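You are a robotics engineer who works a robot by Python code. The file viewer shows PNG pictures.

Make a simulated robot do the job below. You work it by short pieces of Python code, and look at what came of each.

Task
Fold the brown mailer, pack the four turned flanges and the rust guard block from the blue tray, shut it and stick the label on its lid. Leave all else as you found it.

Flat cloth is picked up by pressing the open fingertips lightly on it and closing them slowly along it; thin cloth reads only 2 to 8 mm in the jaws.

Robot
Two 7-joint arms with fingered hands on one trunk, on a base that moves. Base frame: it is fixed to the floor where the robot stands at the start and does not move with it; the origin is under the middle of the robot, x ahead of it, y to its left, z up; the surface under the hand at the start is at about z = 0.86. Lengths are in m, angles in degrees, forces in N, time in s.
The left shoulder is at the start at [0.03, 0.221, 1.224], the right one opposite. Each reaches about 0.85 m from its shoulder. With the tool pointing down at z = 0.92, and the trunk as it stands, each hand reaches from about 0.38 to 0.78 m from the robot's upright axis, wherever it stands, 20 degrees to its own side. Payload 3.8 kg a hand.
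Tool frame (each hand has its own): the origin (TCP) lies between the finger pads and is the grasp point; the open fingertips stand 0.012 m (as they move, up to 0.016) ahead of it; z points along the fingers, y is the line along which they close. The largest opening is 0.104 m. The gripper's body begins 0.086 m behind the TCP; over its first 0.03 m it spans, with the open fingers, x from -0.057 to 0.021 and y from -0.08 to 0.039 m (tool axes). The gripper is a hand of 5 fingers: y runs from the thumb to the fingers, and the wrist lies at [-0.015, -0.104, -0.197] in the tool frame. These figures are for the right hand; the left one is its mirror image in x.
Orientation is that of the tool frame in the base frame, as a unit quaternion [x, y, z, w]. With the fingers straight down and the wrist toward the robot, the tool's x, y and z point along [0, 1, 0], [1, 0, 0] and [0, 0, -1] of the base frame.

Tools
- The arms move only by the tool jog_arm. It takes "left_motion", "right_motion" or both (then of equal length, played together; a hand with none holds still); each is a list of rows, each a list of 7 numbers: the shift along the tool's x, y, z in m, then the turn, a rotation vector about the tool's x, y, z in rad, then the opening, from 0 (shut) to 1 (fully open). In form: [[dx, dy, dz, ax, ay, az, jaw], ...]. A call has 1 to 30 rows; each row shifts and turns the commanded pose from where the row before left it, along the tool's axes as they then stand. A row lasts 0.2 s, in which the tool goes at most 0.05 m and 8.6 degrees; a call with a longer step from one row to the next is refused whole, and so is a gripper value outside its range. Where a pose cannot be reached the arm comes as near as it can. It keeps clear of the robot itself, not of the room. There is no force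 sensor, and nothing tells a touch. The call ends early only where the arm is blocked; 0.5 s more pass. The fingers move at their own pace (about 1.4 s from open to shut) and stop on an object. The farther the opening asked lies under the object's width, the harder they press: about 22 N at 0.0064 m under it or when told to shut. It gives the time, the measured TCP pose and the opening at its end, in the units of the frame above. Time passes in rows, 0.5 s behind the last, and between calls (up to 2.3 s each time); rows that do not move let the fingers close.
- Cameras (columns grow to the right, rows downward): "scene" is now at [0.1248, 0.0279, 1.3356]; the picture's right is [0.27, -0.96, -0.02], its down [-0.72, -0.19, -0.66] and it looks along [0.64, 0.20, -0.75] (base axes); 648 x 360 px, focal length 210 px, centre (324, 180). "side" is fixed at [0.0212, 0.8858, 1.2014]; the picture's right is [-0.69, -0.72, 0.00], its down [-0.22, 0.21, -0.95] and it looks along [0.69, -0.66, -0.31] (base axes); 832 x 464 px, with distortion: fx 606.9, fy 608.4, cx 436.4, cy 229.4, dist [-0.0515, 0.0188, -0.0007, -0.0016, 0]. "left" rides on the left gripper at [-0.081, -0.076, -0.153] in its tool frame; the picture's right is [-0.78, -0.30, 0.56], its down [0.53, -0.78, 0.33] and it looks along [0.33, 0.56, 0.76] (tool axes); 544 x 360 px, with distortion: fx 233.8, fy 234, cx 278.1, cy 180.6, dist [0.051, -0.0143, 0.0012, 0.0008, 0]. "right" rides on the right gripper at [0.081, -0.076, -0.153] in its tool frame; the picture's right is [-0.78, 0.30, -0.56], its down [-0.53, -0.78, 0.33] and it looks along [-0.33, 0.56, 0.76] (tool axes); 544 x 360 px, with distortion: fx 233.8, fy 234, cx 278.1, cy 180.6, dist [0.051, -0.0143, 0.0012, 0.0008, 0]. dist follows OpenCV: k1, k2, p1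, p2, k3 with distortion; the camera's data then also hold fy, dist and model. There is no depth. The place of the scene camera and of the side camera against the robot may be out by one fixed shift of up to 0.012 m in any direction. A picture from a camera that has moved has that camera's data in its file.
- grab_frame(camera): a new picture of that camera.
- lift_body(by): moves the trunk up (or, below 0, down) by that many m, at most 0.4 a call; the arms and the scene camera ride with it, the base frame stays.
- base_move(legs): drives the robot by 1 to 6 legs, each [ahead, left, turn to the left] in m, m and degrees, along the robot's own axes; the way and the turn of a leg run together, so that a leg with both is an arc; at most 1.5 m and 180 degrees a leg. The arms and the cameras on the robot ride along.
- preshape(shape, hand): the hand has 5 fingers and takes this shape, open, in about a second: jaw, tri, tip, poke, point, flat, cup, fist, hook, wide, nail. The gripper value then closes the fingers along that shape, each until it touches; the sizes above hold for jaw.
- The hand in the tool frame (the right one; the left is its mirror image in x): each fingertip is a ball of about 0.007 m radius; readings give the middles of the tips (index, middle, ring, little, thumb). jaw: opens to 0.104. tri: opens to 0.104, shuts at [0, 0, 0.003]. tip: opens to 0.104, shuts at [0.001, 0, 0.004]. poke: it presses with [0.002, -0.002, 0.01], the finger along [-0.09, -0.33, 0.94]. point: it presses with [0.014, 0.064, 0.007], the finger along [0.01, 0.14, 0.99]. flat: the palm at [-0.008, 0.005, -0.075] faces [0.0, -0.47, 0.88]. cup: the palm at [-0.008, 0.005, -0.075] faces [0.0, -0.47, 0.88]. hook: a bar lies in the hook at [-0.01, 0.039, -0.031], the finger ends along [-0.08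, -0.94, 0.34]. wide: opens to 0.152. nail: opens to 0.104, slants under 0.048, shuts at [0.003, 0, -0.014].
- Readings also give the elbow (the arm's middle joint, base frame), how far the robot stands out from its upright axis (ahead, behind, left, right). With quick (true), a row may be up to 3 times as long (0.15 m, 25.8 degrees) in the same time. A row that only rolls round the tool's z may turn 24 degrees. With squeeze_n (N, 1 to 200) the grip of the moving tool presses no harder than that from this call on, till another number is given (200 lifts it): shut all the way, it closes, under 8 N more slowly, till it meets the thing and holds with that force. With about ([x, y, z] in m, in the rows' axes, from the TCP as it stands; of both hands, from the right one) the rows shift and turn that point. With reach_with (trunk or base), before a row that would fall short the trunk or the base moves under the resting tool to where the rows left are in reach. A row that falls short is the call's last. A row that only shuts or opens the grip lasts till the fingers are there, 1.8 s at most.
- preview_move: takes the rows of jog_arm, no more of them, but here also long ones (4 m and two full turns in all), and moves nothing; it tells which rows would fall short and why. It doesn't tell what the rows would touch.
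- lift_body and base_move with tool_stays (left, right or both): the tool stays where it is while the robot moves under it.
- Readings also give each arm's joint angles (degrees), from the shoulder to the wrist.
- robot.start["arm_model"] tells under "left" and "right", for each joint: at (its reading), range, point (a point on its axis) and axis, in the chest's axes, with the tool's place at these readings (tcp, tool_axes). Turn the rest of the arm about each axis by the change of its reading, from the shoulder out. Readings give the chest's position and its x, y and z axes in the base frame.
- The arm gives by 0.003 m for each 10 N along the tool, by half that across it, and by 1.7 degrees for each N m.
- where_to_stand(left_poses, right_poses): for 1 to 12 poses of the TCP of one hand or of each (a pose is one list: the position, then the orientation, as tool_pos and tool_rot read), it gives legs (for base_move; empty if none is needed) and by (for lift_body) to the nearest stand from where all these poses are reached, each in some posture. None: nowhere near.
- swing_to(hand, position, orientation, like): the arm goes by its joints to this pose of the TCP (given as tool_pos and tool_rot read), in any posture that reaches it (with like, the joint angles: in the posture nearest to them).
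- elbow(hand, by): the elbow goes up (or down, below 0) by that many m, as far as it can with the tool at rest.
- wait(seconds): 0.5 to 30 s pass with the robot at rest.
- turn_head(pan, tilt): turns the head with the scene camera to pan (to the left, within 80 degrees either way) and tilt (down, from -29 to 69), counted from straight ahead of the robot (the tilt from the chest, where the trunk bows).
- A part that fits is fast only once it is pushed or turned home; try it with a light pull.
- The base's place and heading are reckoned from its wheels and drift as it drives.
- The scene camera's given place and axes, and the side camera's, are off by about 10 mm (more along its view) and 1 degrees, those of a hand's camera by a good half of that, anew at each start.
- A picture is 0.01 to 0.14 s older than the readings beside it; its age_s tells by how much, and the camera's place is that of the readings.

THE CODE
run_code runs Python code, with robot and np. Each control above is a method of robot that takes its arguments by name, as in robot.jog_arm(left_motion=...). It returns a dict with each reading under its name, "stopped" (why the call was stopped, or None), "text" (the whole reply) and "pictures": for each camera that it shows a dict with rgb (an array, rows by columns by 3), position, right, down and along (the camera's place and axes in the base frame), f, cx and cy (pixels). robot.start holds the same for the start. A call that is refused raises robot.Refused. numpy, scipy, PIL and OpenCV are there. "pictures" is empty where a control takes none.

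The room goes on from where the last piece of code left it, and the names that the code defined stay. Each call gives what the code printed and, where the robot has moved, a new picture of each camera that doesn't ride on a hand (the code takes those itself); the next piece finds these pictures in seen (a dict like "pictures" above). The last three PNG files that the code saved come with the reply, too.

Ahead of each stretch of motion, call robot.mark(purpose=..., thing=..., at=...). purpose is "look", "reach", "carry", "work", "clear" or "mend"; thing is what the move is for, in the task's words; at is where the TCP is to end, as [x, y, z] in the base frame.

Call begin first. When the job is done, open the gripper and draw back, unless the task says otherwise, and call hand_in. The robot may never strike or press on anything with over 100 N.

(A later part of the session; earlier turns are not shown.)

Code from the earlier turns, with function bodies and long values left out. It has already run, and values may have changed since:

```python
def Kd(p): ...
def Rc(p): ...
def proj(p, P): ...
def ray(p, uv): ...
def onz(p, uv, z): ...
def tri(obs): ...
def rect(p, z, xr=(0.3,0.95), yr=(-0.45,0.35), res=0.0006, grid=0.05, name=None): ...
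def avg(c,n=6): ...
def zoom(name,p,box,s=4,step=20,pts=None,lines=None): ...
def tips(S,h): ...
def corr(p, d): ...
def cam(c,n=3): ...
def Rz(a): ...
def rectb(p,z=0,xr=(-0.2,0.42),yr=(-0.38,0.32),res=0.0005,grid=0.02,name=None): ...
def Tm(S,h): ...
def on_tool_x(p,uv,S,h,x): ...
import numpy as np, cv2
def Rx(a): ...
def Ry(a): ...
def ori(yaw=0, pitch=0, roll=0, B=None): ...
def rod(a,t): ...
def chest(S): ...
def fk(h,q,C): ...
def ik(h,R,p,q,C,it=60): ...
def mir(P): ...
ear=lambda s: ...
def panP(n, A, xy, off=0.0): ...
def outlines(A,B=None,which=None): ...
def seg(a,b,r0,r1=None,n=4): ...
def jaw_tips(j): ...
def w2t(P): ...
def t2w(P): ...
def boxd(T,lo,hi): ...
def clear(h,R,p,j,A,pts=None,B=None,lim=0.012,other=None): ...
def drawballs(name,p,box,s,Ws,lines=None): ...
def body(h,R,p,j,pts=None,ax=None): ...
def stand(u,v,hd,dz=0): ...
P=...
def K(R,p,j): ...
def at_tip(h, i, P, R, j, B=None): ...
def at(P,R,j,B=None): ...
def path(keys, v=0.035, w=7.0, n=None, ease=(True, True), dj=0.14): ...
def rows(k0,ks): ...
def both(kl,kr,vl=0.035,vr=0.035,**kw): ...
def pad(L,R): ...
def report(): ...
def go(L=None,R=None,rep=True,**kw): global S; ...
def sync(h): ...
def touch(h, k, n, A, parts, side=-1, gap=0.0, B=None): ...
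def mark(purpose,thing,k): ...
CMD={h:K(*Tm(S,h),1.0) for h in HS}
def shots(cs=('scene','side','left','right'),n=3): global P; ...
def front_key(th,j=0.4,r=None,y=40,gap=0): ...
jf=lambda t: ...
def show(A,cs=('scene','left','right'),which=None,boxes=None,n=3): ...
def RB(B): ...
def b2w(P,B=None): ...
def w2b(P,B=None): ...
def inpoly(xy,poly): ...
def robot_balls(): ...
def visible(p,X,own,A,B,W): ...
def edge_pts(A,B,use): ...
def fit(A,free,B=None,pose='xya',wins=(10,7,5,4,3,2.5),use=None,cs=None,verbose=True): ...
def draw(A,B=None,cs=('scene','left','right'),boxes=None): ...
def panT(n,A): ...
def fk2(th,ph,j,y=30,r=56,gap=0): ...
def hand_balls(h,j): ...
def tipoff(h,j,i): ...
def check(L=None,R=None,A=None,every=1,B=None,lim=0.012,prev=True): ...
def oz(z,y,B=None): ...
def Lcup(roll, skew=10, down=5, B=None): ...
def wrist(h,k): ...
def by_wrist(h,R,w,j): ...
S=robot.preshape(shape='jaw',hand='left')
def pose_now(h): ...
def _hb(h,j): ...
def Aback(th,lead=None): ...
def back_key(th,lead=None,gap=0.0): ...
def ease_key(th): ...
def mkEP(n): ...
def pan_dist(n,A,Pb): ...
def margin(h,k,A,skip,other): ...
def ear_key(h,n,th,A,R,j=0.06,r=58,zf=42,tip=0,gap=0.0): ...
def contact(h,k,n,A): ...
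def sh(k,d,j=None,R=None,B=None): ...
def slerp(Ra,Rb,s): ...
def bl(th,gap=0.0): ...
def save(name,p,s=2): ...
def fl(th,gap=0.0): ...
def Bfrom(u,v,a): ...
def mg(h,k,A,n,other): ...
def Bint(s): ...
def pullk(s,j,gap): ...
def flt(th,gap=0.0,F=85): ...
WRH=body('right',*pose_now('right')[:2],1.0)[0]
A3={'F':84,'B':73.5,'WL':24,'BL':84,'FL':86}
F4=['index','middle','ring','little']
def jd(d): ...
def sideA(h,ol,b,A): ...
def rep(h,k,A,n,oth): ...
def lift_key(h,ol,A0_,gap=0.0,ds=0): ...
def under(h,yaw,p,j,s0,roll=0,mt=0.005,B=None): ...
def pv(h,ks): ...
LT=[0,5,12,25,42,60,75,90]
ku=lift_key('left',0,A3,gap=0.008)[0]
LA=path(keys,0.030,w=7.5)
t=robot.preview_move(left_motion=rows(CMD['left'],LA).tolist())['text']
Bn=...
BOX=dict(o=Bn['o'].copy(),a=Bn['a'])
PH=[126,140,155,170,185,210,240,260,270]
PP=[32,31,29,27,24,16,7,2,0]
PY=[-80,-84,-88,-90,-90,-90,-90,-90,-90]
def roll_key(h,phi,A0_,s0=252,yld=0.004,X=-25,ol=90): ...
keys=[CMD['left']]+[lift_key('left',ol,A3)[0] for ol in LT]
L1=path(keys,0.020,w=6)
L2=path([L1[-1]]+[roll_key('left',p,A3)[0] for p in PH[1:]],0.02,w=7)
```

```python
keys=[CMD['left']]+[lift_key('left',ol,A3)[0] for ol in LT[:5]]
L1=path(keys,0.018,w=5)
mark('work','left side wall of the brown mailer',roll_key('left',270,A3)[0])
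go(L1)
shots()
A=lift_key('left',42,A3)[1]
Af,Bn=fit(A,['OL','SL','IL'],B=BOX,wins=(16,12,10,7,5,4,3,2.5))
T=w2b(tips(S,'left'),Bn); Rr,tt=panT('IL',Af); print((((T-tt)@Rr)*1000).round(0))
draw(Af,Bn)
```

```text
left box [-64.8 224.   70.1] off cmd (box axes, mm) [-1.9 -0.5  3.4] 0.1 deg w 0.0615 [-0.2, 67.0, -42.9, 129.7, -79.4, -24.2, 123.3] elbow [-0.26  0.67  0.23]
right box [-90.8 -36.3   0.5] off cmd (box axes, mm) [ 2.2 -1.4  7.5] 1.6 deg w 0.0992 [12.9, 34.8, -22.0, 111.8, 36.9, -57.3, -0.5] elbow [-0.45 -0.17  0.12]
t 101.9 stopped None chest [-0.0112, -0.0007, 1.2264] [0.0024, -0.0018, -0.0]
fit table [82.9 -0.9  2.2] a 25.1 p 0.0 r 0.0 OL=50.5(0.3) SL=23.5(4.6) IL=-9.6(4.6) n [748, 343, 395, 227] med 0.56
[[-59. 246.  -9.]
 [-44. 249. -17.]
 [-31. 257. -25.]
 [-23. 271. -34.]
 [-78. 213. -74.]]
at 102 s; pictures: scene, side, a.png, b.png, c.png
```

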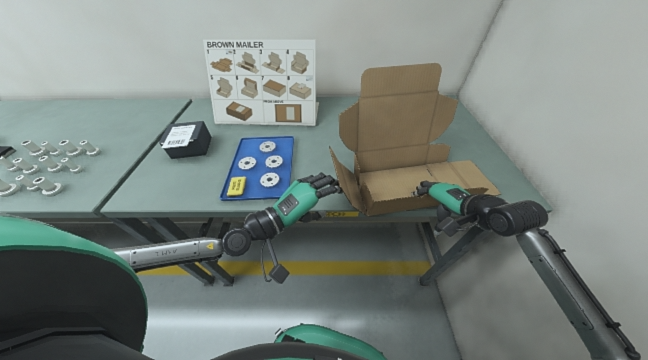

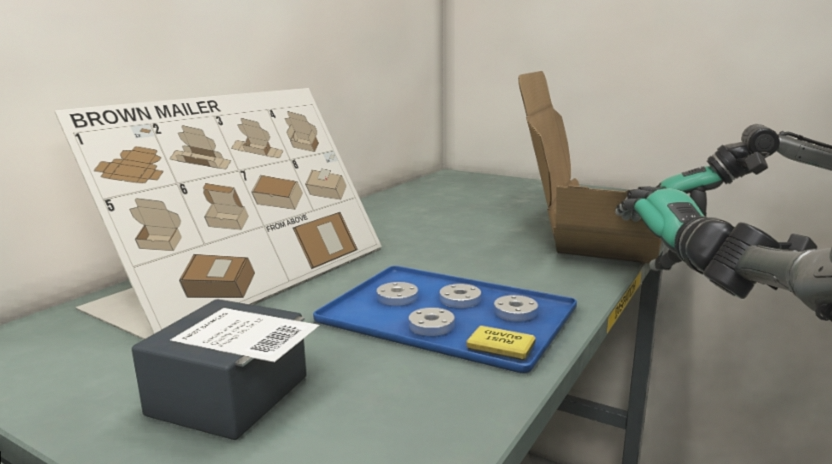

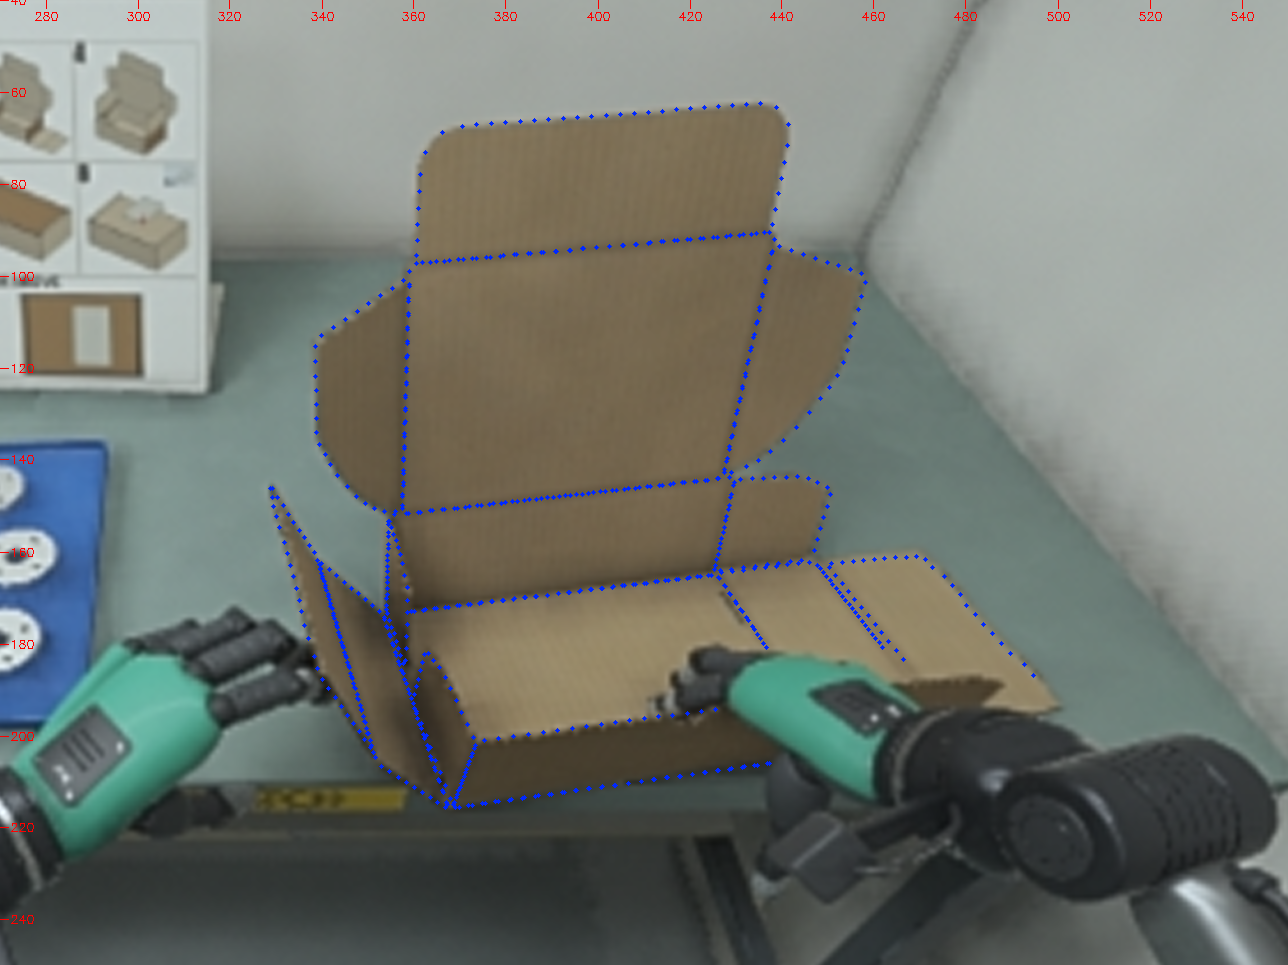

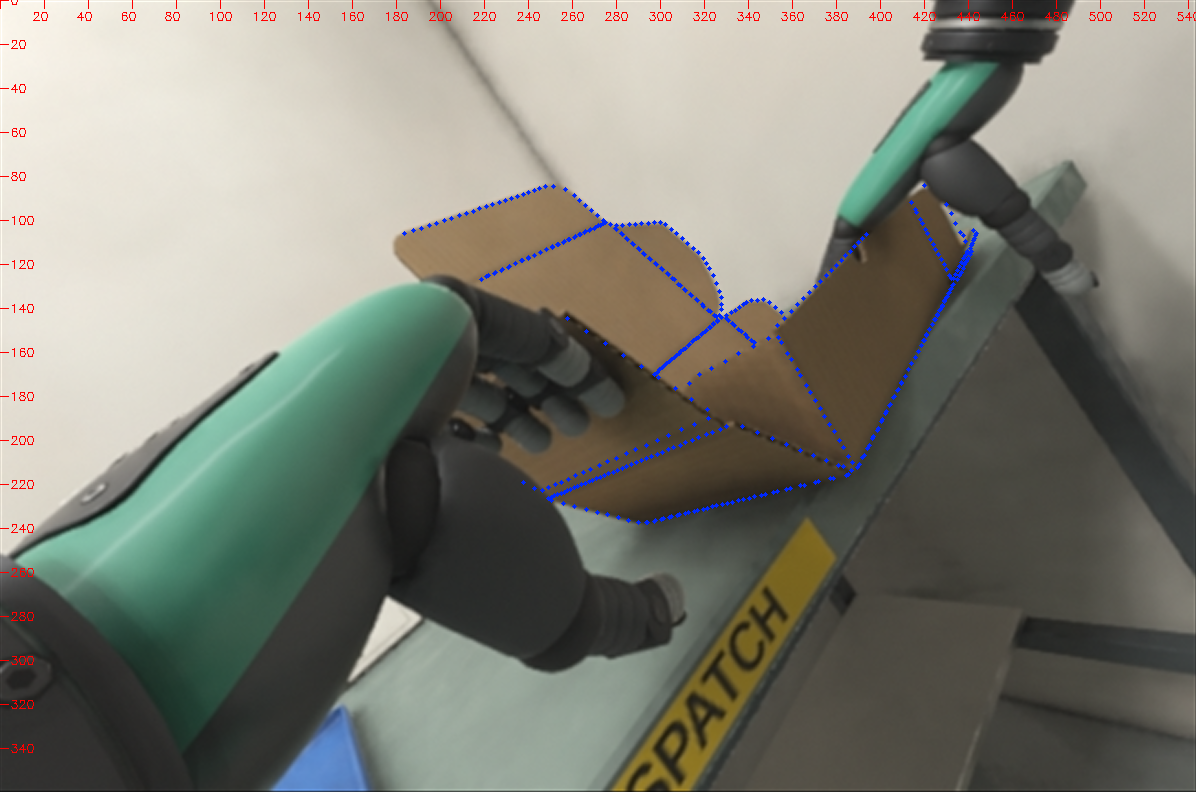

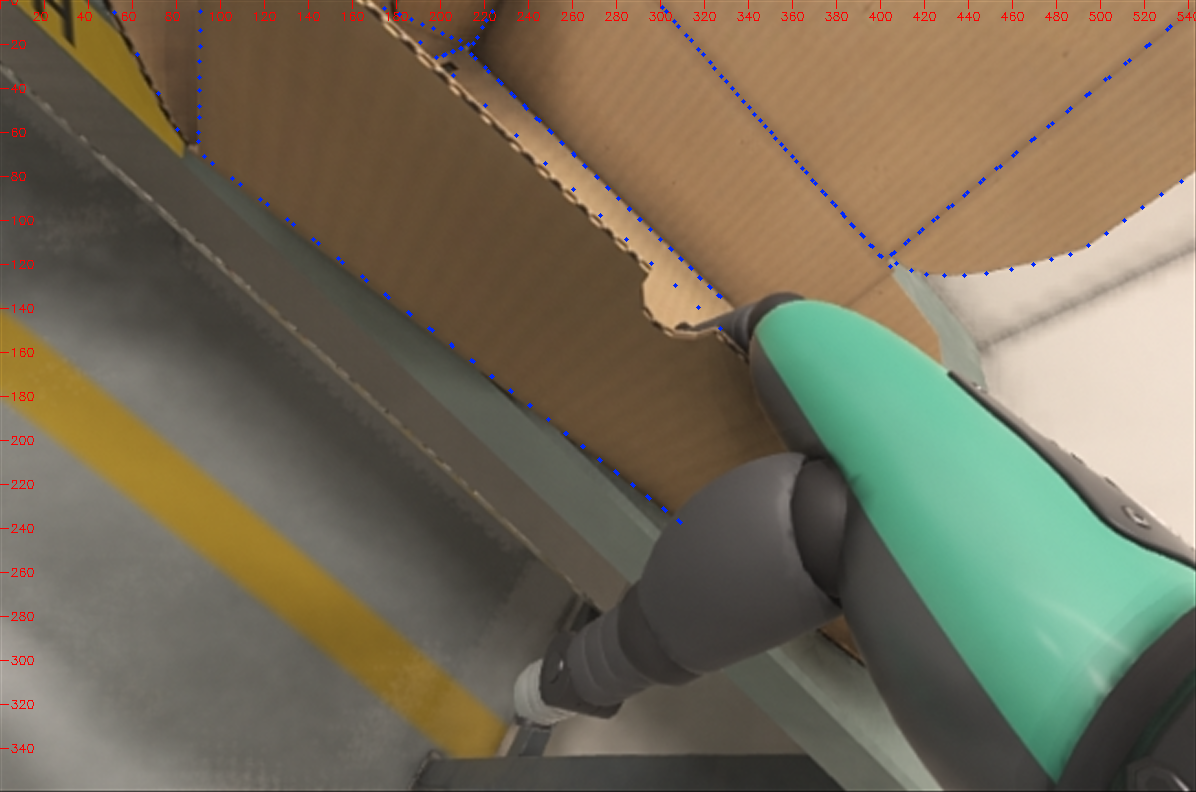

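```python
keys=[CMD['left']]+[lift_key('left',ol,A3)[0] for ol in LT[5:]]+[roll_key('left',p,A3)[0] for p in (140,)]
L1=path(keys,0.018,w=5)
print(pv('left',L1))
go(L1)
shots()
A=roll_key('left',140,A3)[1]; A['B']=75
Af,Bn=fit(A,['OL','SL','IL','B','F'],B=BOX,wins=(12,10,7,5,4,3,2.5))
T=w2b(tips(S,'left'),Bn); Rr,tt=panT('IL',Af); print((((T-tt)@Rr)*1000).round(0)); print((T*1000).round(0))
draw(Af,Bn)
```

```text
every row is in reach
left box [-39.3 120.8 104.5] off cmd (box axes, mm) [0.1 0.3 3.1] 0.3 deg w 0.0586 [87.4, 56.4, -107.4, 115.5, 30.3, -4.4, 47.3] elbow [-0.11  0.6   0.33]
right box [-90.4 -36.3   0.8] off cmd (box axes, mm) [ 2.6 -1.4  7.8] 1.6 deg w 0.0992 [12.9, 34.8, -22.0, 111.8, 36.9, -57.3, -0.5] elbow [-0.45 -0.17  0.12]
t 104.2 stopped None chest [-0.0113, -0.0005, 1.2264] [0.0024, -0.0018, -0.0]
fit table [83.2 -0.2  2.2] a 24.7 p 0.0 r 0.0 OL=91.4(0.5) SL=18.7(8.0) IL=27.9(8.0) B=73.5(0.0) F=84.4(0.2) n [551, 436, 200, 225] med 0.58
[[-45. 256.  -7.]
 [-27. 254.  -9.]
 [-12. 253. -14.]
 [  2. 258. -27.]
 [-45. 184. -22.]]
[[-45.  85. 119.]
 [-27.  88. 119.]
 [-12.  92. 123.]
 [  2.  98. 135.]
 [-45. 149.  82.]]
at 104 s; pictures: scene, side, a.png, b.png, c.png
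```

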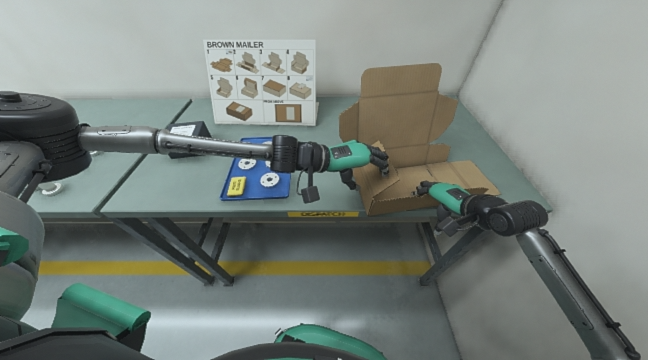

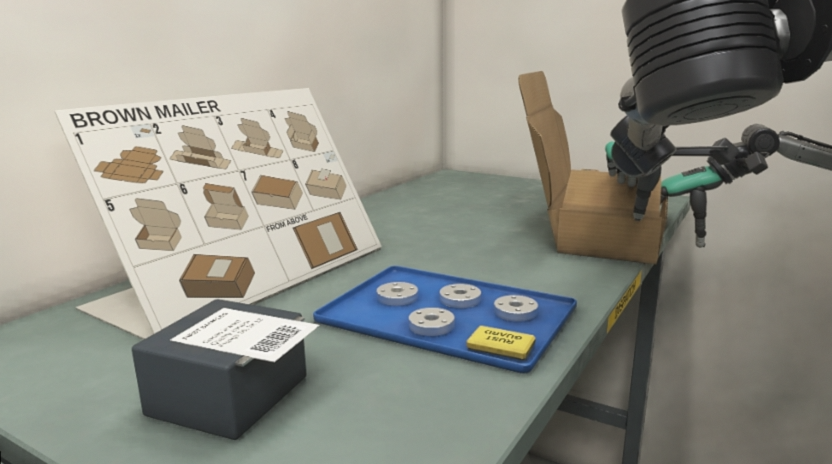

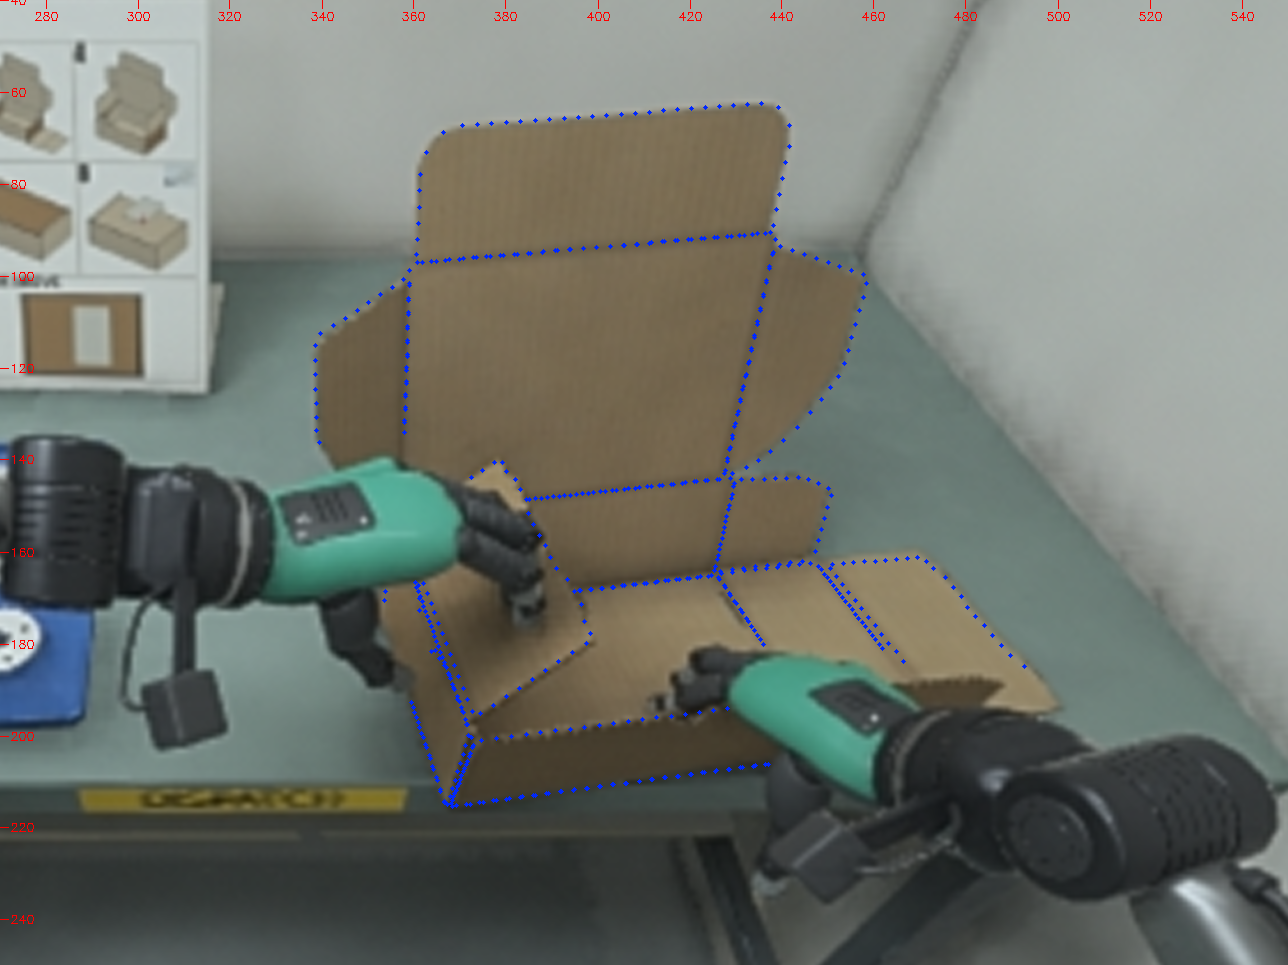

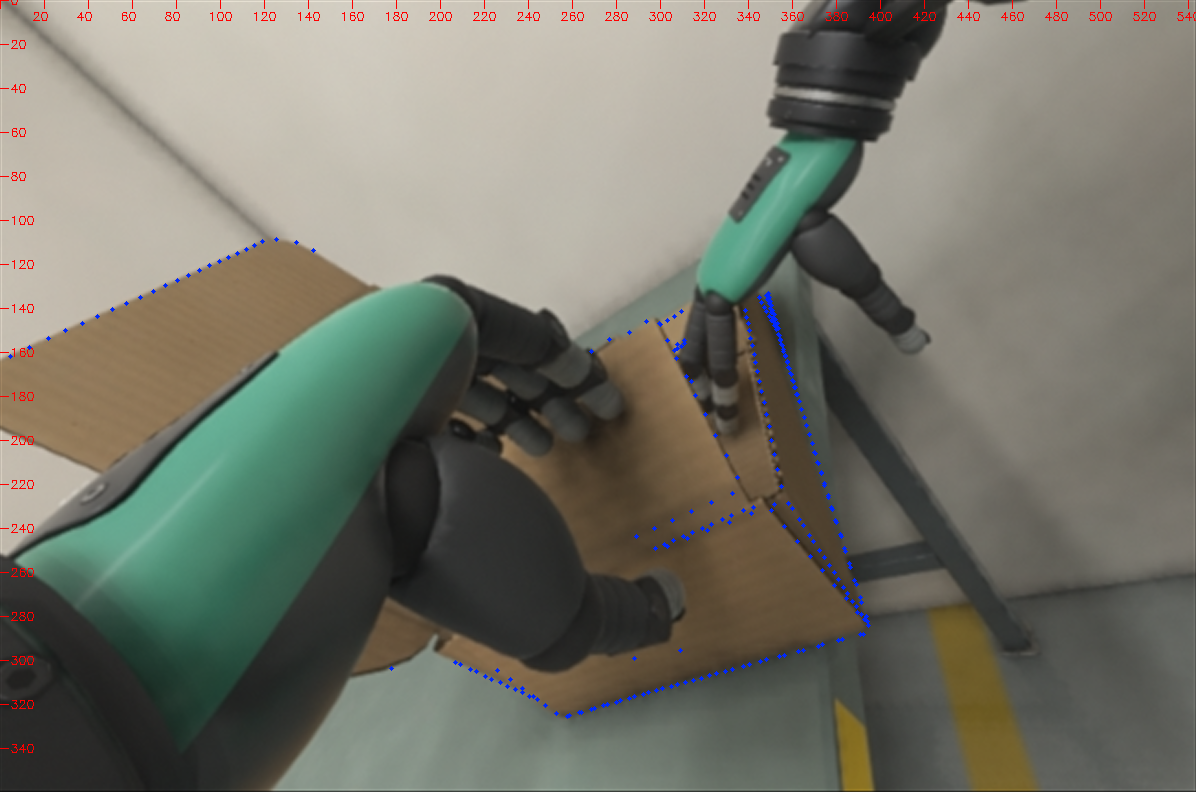

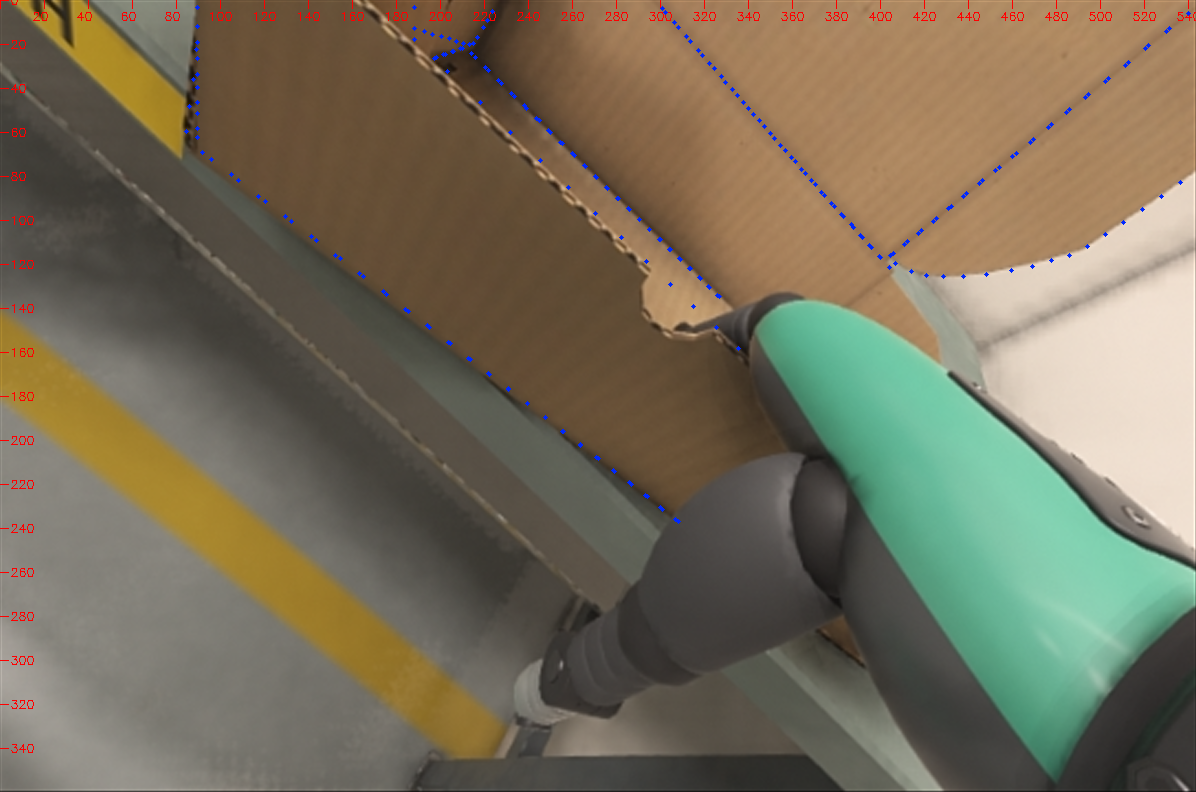

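```python
BOX=dict(o=(Bn['o']+BOX['o'])/2,a=25.0)
rk=lambda p,**kw: sh(roll_key('left',p,A3,**kw)[0],(0,0.0005,-0.0025))
L2=path([CMD['left']]+[rk(p) for p in (155,170,185,200,215)],0.012,w=5)
print(pv('left',L2))
go(L2)
shots()
A=roll_key('left',213,A3)[1]; A['B']=80
Af,Bn=fit(A,['OL','SL','IL','B','F'],B=BOX,wins=(12,10,7,5,4,3,2.5))
T=w2b(tips(S,'left'),Bn); Rr,tt=panT('IL',Af); print((((T-tt)@Rr)*1000).round(0)); print((T*1000).round(0)); print(S['left_fingertips'])
draw(Af,Bn)
```

```text
every row is in reach
left box [-36.9 100.   79.7] off cmd (box axes, mm) [-0.9 -1.6 27.6] 3.7 deg w 0.0462 [114.0, 33.7, -136.8, 104.3, 38.6, 4.4, 58.3] elbow [-0.07  0.5   0.43]
right box [-93.5 -36.4   1.9] off cmd (box axes, mm) [-0.3 -0.2  8.9] 1.4 deg w 0.0989 [13.1, 34.7, -22.1, 111.4, 36.9, -57.6, -0.5] elbow [-0.45 -0.17  0.12]
t 106.1 stopped None chest [-0.0158, 0.0022, 1.2253] [0.0024, -0.0017, -0.0]
fit table [83.  -1.   2.2] a 24.9 p 0.0 r 0.0 OL=89.7(0.5) SL=11.1(7.4) IL=102.1(6.9) B=74.5(0.1) F=84.4(0.2) n [519, 450, 287, 207] med 0.53
[[-43. 251. -24.]
 [-26. 247. -24.]
 [-11. 245. -24.]
 [  5. 239. -35.]
 [-37. 206.  15.]]
[[-43.  72.  86.]
 [-26.  76.  87.]
 [-11.  77.  88.]
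 [  5.  78. 100.]
 [-37. 128.  67.]]
[[-0.0057, 0.0291, 0.0033], [0.0111, 0.0256, 0.0011], [0.0266, 0.0246, 0.0], [0.0429, 0.0271, -0.0124], [0.0001, -0.0302, 0.0037]]
at 106 s; pictures: scene, side, a.png, b.png, c.png
```

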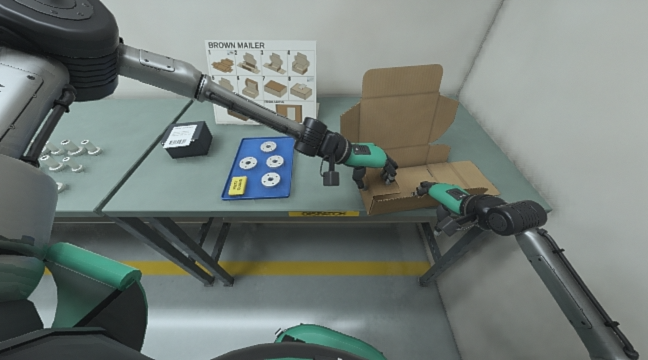

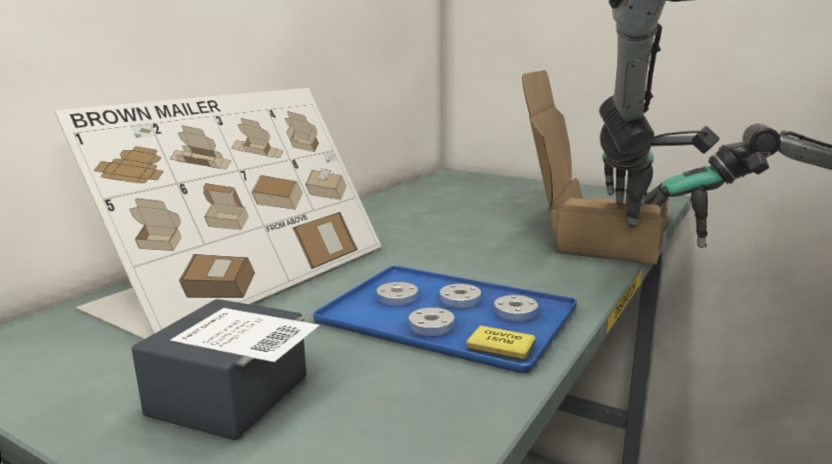

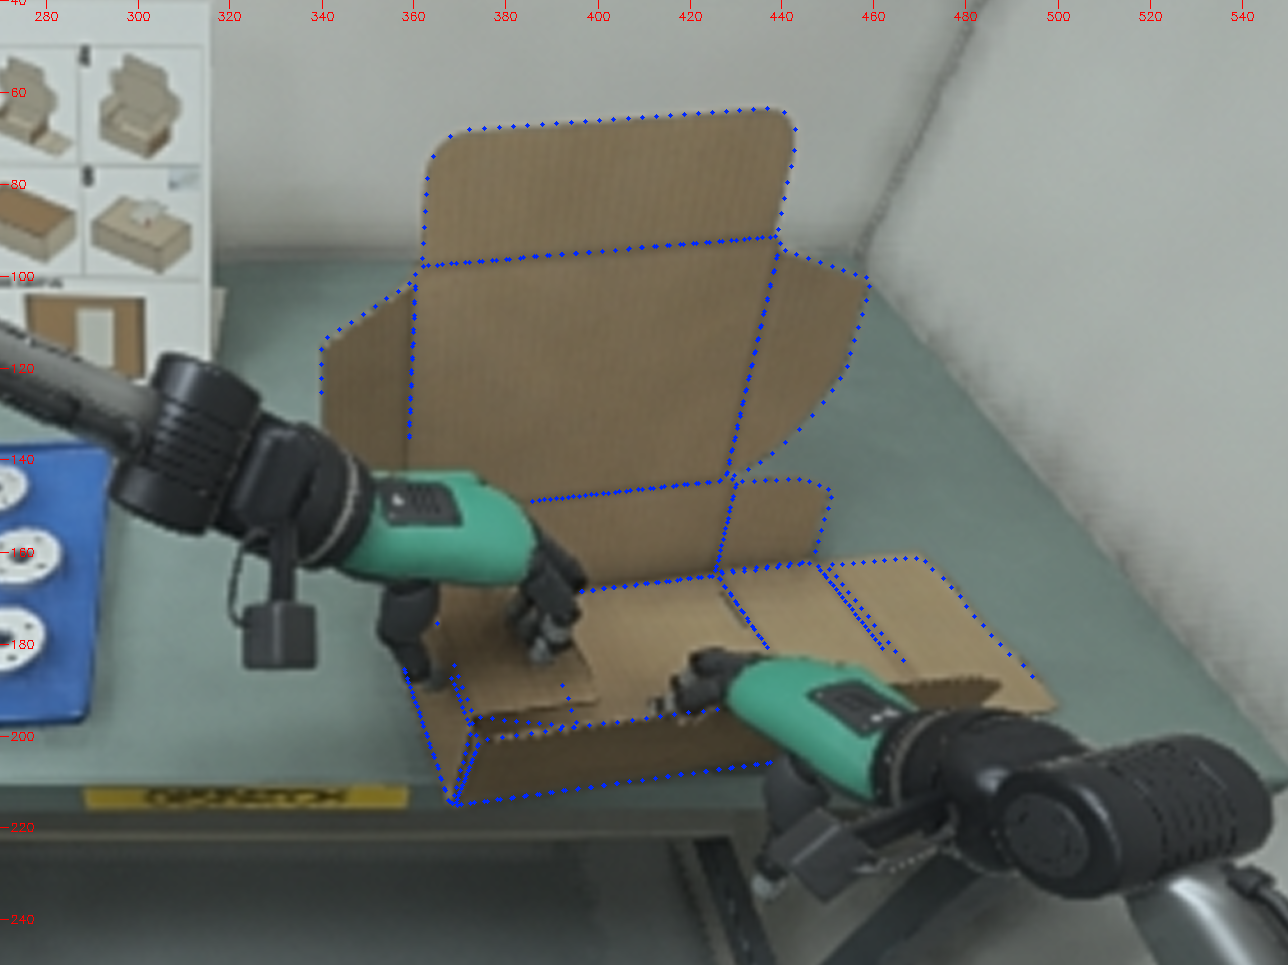

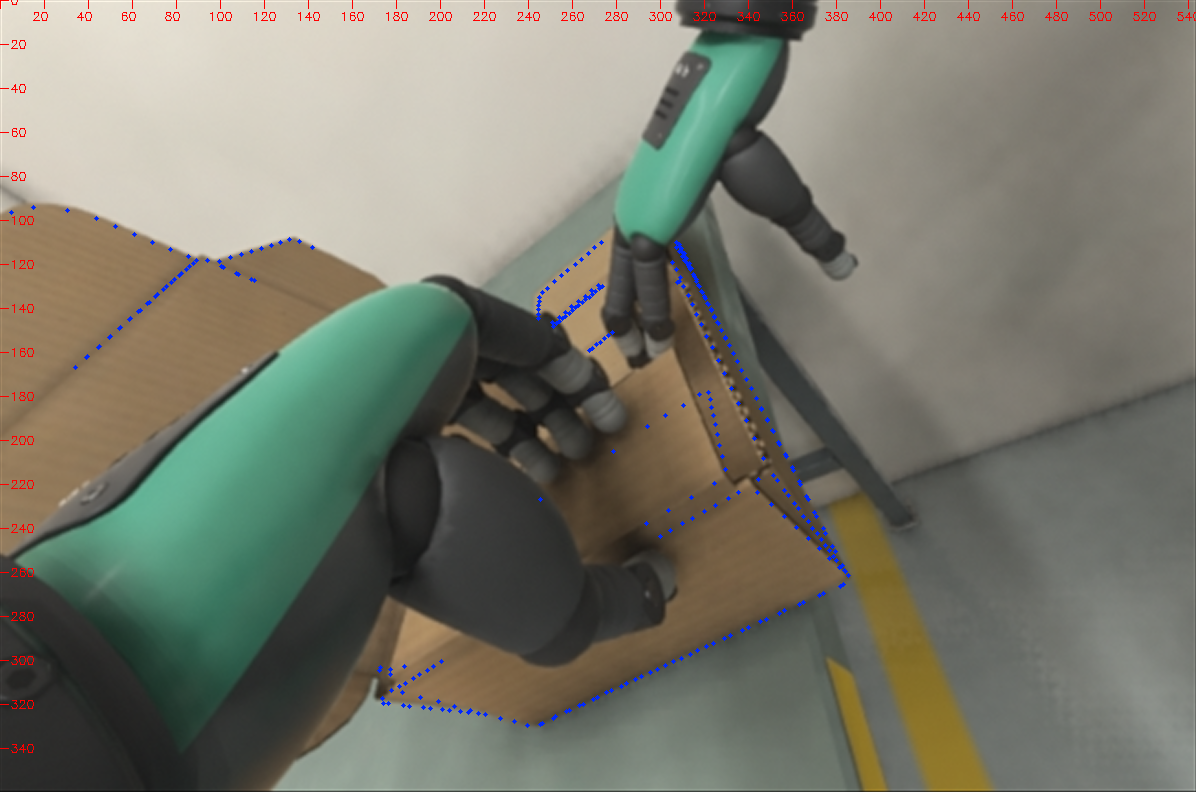

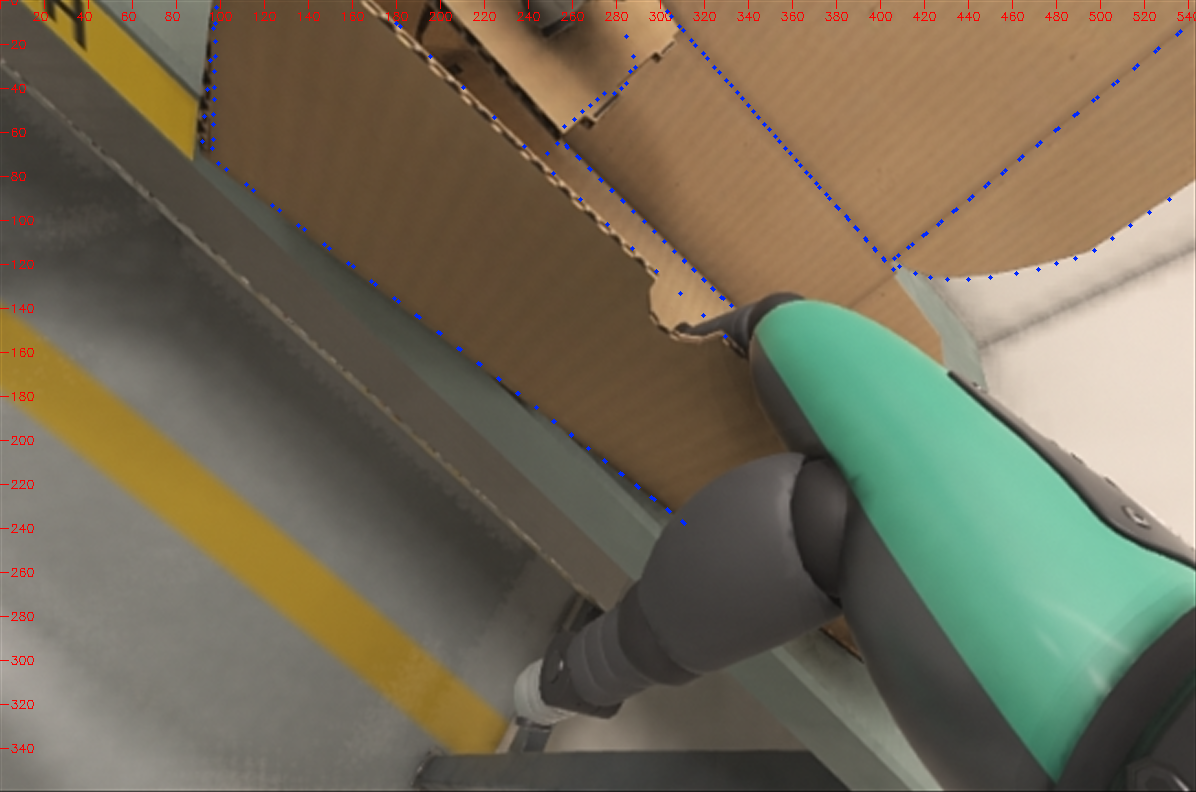

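```python
A=roll_key('left',180,A3)[1]; A['B']=75
Af,Bn=fit(A,['OL','SL','IL','B','F'],B=BOX,wins=(7,5,4,3,2.5))
zoom('a.png',P['right'],(130,0,330,110),6)
zoom('b.png',P['left'],(150,130,410,340),5)
zoom('c.png',P['side'],(520,150,700,280),7)
```

```text
fit table [83.1 -1.1  2.2] a 25.0 p 0.0 r 0.0 OL=88.7(0.3) SL=26.9(4.2) IL=67.8(4.1) B=74.6(0.1) F=84.3(0.2) n [524, 451, 303, 244] med 0.51
at 106 s; pictures: a.png, b.png, c.png
```

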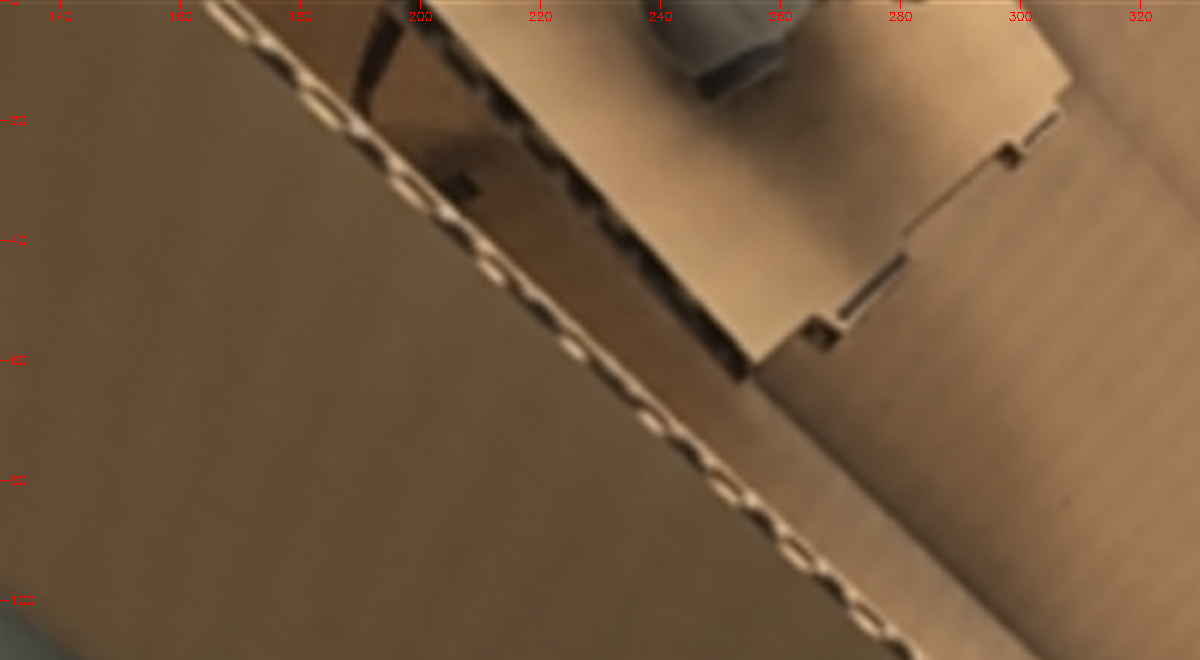

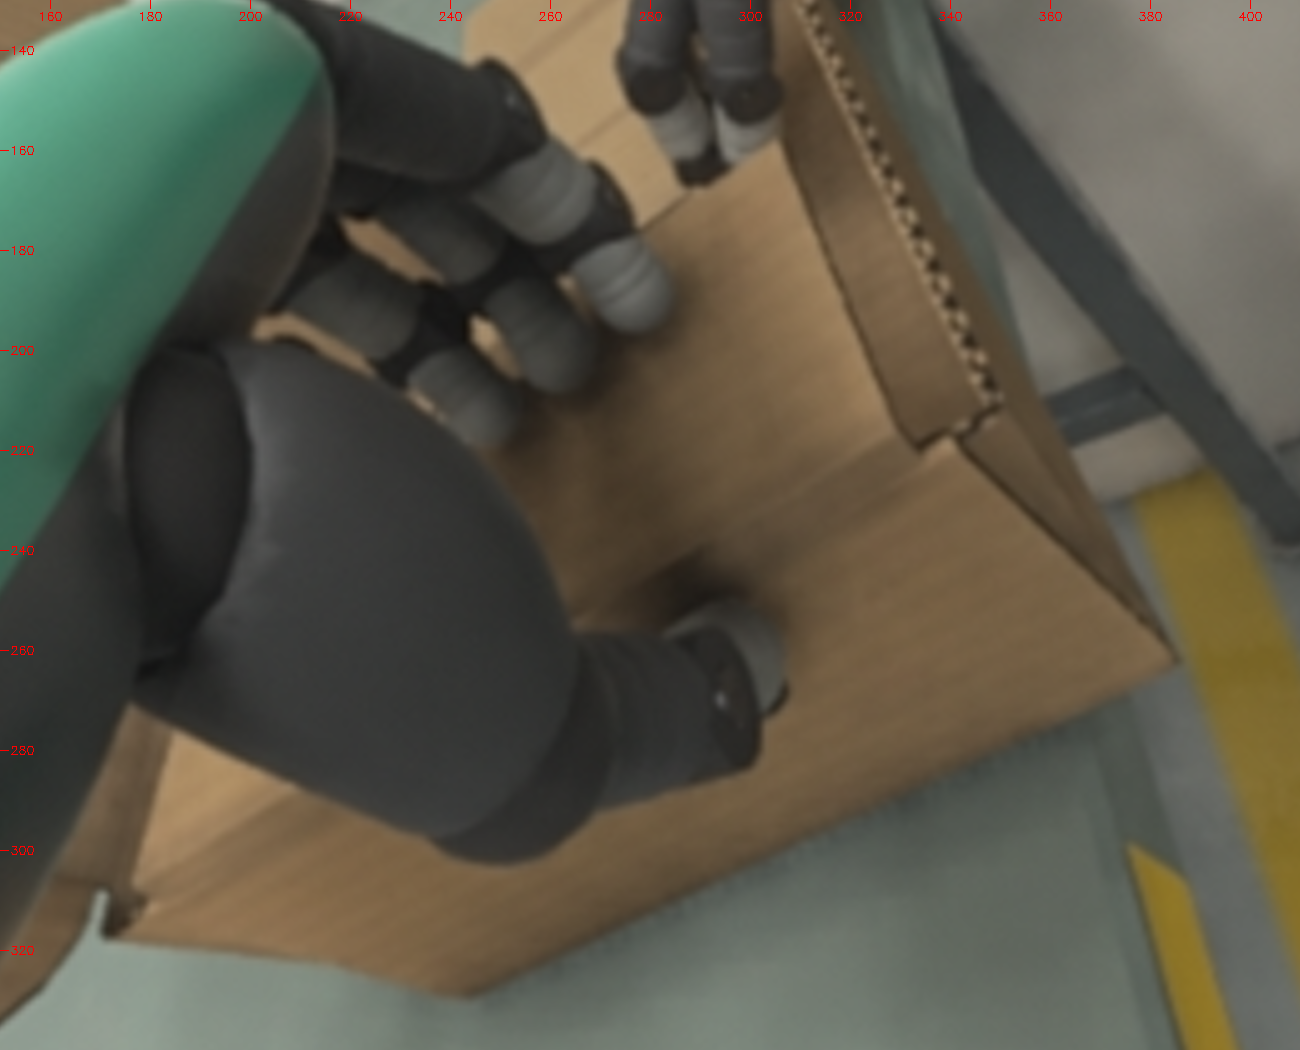

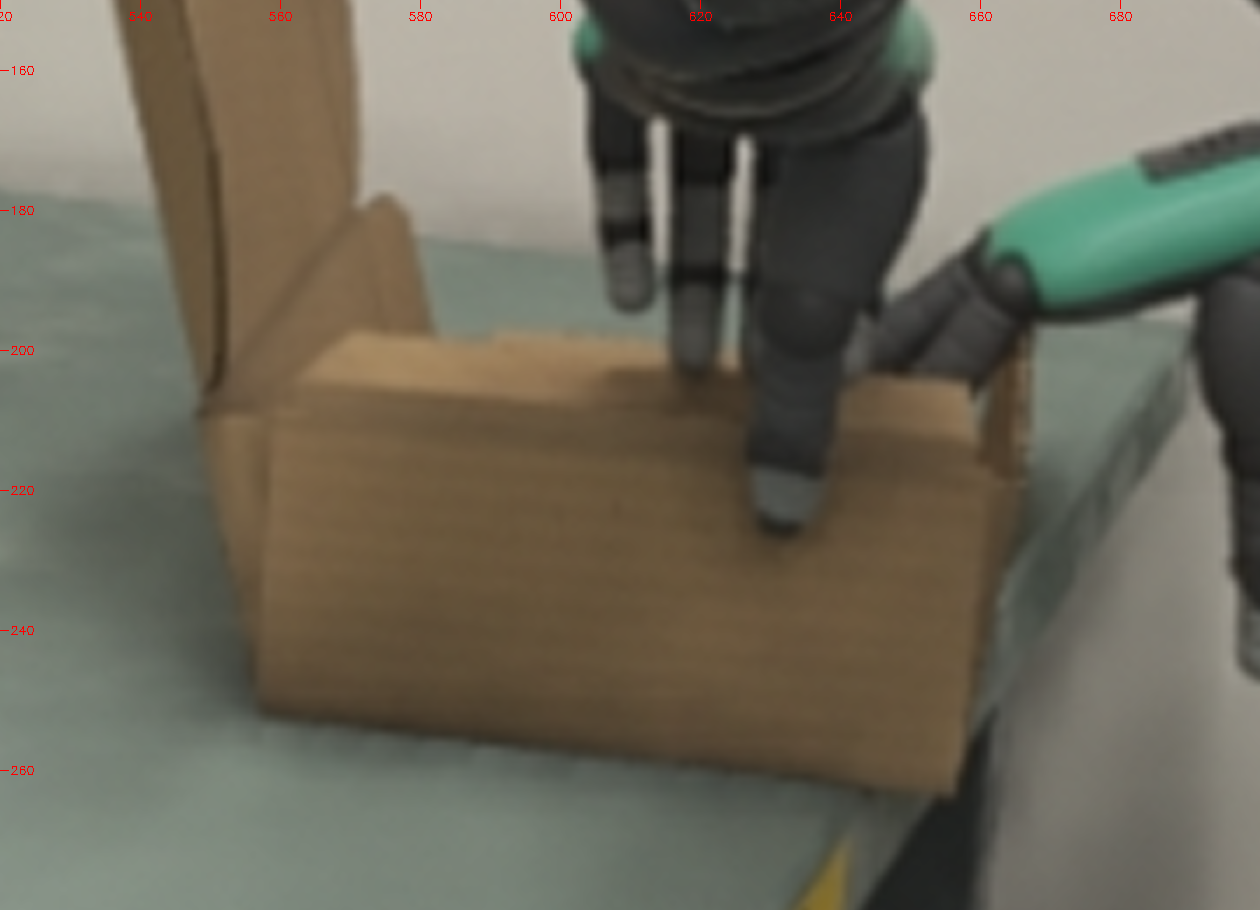

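```python
BOX=dict(o=Bn['o'].copy(),a=Bn['a'])
def sideA(h,ol,b,A):
    s='L' if h=='left' else 'R'; A=dict(A); A['O'+s]=ol; A['S'+s]=b/2; A['I'+s]=b/2
    if ol>80: A['B'+s]=90; A['F'+s]=90
    return A
A3={'F':88,'B':74.5,'WL':24,'BL':90,'FL':90}
Aj=sideA('left',89,82,A3)
ke=rk(172); ke=K(ke[0],ke[1]+Rz(BOX['a'])@np.array([0,0.0,0]),ke[2])
rep('left',ke,sideA('left',90,82,A3),'IL',WRH); print(CMD['left'][2],ke[2])
def lidk(Bq,gap=0.0,j=0.6):
    A=dict(Aj); A['B']=Bq; d=max(0,Bq-74); A['lid']=0.85*d; A['T']=0.2*d
    k=at_tip('right',1,panP('T',A,(352,-62),-0.009),ori(-3,np.interp(Bq,[74,86],[20,8])),j)
    return touch('right',k,'T',A,F4,gap=gap),A
WL_=body('left',*ke)[0]
for Bq in (74.5,80,86):
    k,A=lidk(Bq); rep('right',k,A,'T',WL_)
kr=CMD['right']; k0=lidk(74.5,0.012)[0]
keys=[kr,sh(kr,(0.003,0,0.02)),at((-0.075,-0.048,0.085),ori(4,10),0.9),at((0.02,-0.058,0.22),ori(0,20),0.7),sh(k0,(-0.045,0,0.058),R=ori(-3,26),j=0.6),sh(k0,(0.0,0,0.042),R=ori(-3,22)),k0]
RA=[kr]*2+path(keys,0.04)
LE=path([CMD['left'],ke],n=3)
print(len(RA))
check(LE,RA,Aj,every=1,lim=0.012)
```

```text
[-36. 105.  81.] j0.49 ('middle_tip', array([-25., 251.])) FL/thumb_tip 4, OL/thumb_tip 2, SL/thumb_tip 6, IL/middle_tip -2
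0.38376174157088927 0.49180626876198674
[146. -49. 244.] j0.60 ('little', array([383., -93.])) T/little 0
[ 91. -49. 263.] j0.60 ('little', array([380., -93.])) T/little 0
[ 34. -49. 270.] j0.60 ('little', array([382., -93.])) T/little 1
16
0 l [-36. 103.  62.] j0.42 [ 110.   35. -135.  103.   37.    4.   57.]  FL/thumb_tip 1, OL/thumb_tip -3, SL/thumb 7, IL/little_tip -7
0 r [-94. -36.  -7.] j1.00 [ 14.  34. -23. 110.  37. -58.  -1.]  table/middle_tip -7, base/index_tip -8, F/index -9
1 l [-36. 104.  71.] j0.46 [ 106.   40. -130.  104.   35.    5.   54.]  FL/thumb_tip 3, OL/thumb_tip -1, SL/thumb 6, IL/ring_tip -4
1 r [-94. -36.  -7.] j1.00 [ 14.  34. -23. 110.  37. -58.  -1.]  table/middle_tip -7, base/index_tip -8, F/index -9
2 l [-36. 105.  81.] j0.49 [ 102.   44. -125.  106.   33.    6.   52.]  FL/thumb_tip 4, OL/thumb_tip 1, SL/thumb_tip 5, IL/middle_tip -3
2 r [-91. -36.  10.] j1.00 [ 15.  34. -22. 111.  38. -61.  -0.]  table/middle_tip 9, base/middle_tip 7, F/index 2
3 l [-36. 105.  81.] j0.49 [ 102.   44. -125.  106.   33.    6.   52.]  FL/thumb_tip 4, OL/thumb_tip 1, SL/thumb_tip 5, IL/middle_tip -3
3 r [-86. -40.  41.] j0.98 [ 18.  35. -21. 113.  39. -65.   2.]  
4 l [-36. 105.  81.] j0.49 [ 102.   44. -125.  106.   32.    6.   53.]  FL/thumb_tip 4, OL/thumb_tip 1, SL/thumb_tip 5, IL/middle_tip -3
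4 r [-77. -47.  77.] j0.91 [ 22.  35. -20. 114.  40. -68.   4.]  
5 l [-36. 105.  81.] j0.49 [ 102.   44. -125.  106.   32.    6.   53.]  FL/thumb_tip 4, OL/thumb_tip 1, SL/thumb_tip 5, IL/middle_tip -3
5 r [-64. -52. 111.] j0.86 [ 26.  34. -20. 114.  40. -71.   5.]  
6 l [-36. 105.  81.] j0.49 [ 102.   44. -125.  106.   32.    6.   54.]  FL/thumb_tip 4, OL/thumb_tip 1, SL/thumb_tip 5, IL/middle_tip -3
6 r [-44. -55. 143.] j0.81 [ 31.  32. -20. 112.  40. -73.   6.]  
7 l [-36. 105.  81.] j0.49 [ 101.   45. -125.  106.   31.    5.   54.]  FL/thumb_tip 4, OL/thumb_tip 1, SL/thumb_tip 5, IL/middle_tip -3
7 r [-21. -56. 174.] j0.77 [ 37.  29. -21. 109.  39. -73.   7.]  
8 l [-36. 105.  81.] j0.49 [ 101.   45. -125.  106.   31.    5.   54.]  FL/thumb_tip 4, OL/thumb_tip 1, SL/thumb_tip 5, IL/middle_tip -3
8 r [  5. -57. 203.] j0.72 [ 42.  27. -22. 106.  38. -73.   7.]  
9 l [-36. 105.  81.] j0.49 [ 101.   45. -125.  106.   30.    5.   55.]  FL/thumb_tip 4, OL/thumb_tip 1, SL/thumb_tip 5, IL/middle_tip -3
9 r [ 30. -58. 231.] j0.69 [ 48.  24. -23. 101.  36. -73.   8.]  
10 l [-36. 105.  81.] j0.49 [ 101.   45. -125.  106.   30.    5.   55.]  FL/thumb_tip 4, OL/thumb_tip 1, SL/thumb_tip 5, IL/middle_tip -3
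10 r [ 57. -55. 262.] j0.65 [ 53.  21. -24.  96.  34. -72.   8.]  
11 l [-36. 105.  81.] j0.49 [ 101.   45. -124.  106.   29.    5.   56.]  FL/thumb_tip 4, OL/thumb_tip 1, SL/thumb_tip 5, IL/middle_tip -3
11 r [ 87. -52. 288.] j0.61 [ 59.  17. -26.  89.  32. -70.   9.]  
12 l [-36. 105.  81.] j0.49 [ 101.   45. -124.  106.   29.    5.   56.]  FL/thumb_tip 4, OL/thumb_tip 1, SL/thumb_tip 5, IL/middle_tip -3
12 r [119. -49. 298.] j0.60 [ 64.  13. -27.  81.  31. -67.   8.]  
13 l [-36. 105.  81.] j0.49 [ 101.   45. -124.  106.   29.    5.   56.]  FL/thumb_tip 4, OL/thumb_tip 1, SL/thumb_tip 5, IL/middle_tip -3
13 r [160. -49. 286.] j0.60 [ 71.   8. -30.  64.  32. -63.   5.]  
14 l [-36. 105.  81.] j0.49 [ 101.   45. -124.  106.   28.    5.   57.]  FL/thumb_tip 4, OL/thumb_tip 1, SL/thumb_tip 5, IL/middle_tip -3
14 r [162. -49. 261.] j0.60 [ 70.   7. -30.  62.  32. -62.   4.]  T/thumb_tip 12
15 l [-36. 105.  81.] j0.49 [ 101.   45. -124.  106.   28.    5.   57.]  FL/thumb_tip 4, OL/thumb_tip 1, SL/thumb_tip 5, IL/middle_tip -3
15 r [162. -49. 240.] j0.60 [ 69.   7. -31.  62.  32. -61.   4.]  lid/thumb_tip 7, T/thumb_tip 7
every row is in reach
at 106 s; pictures: scene, side
```

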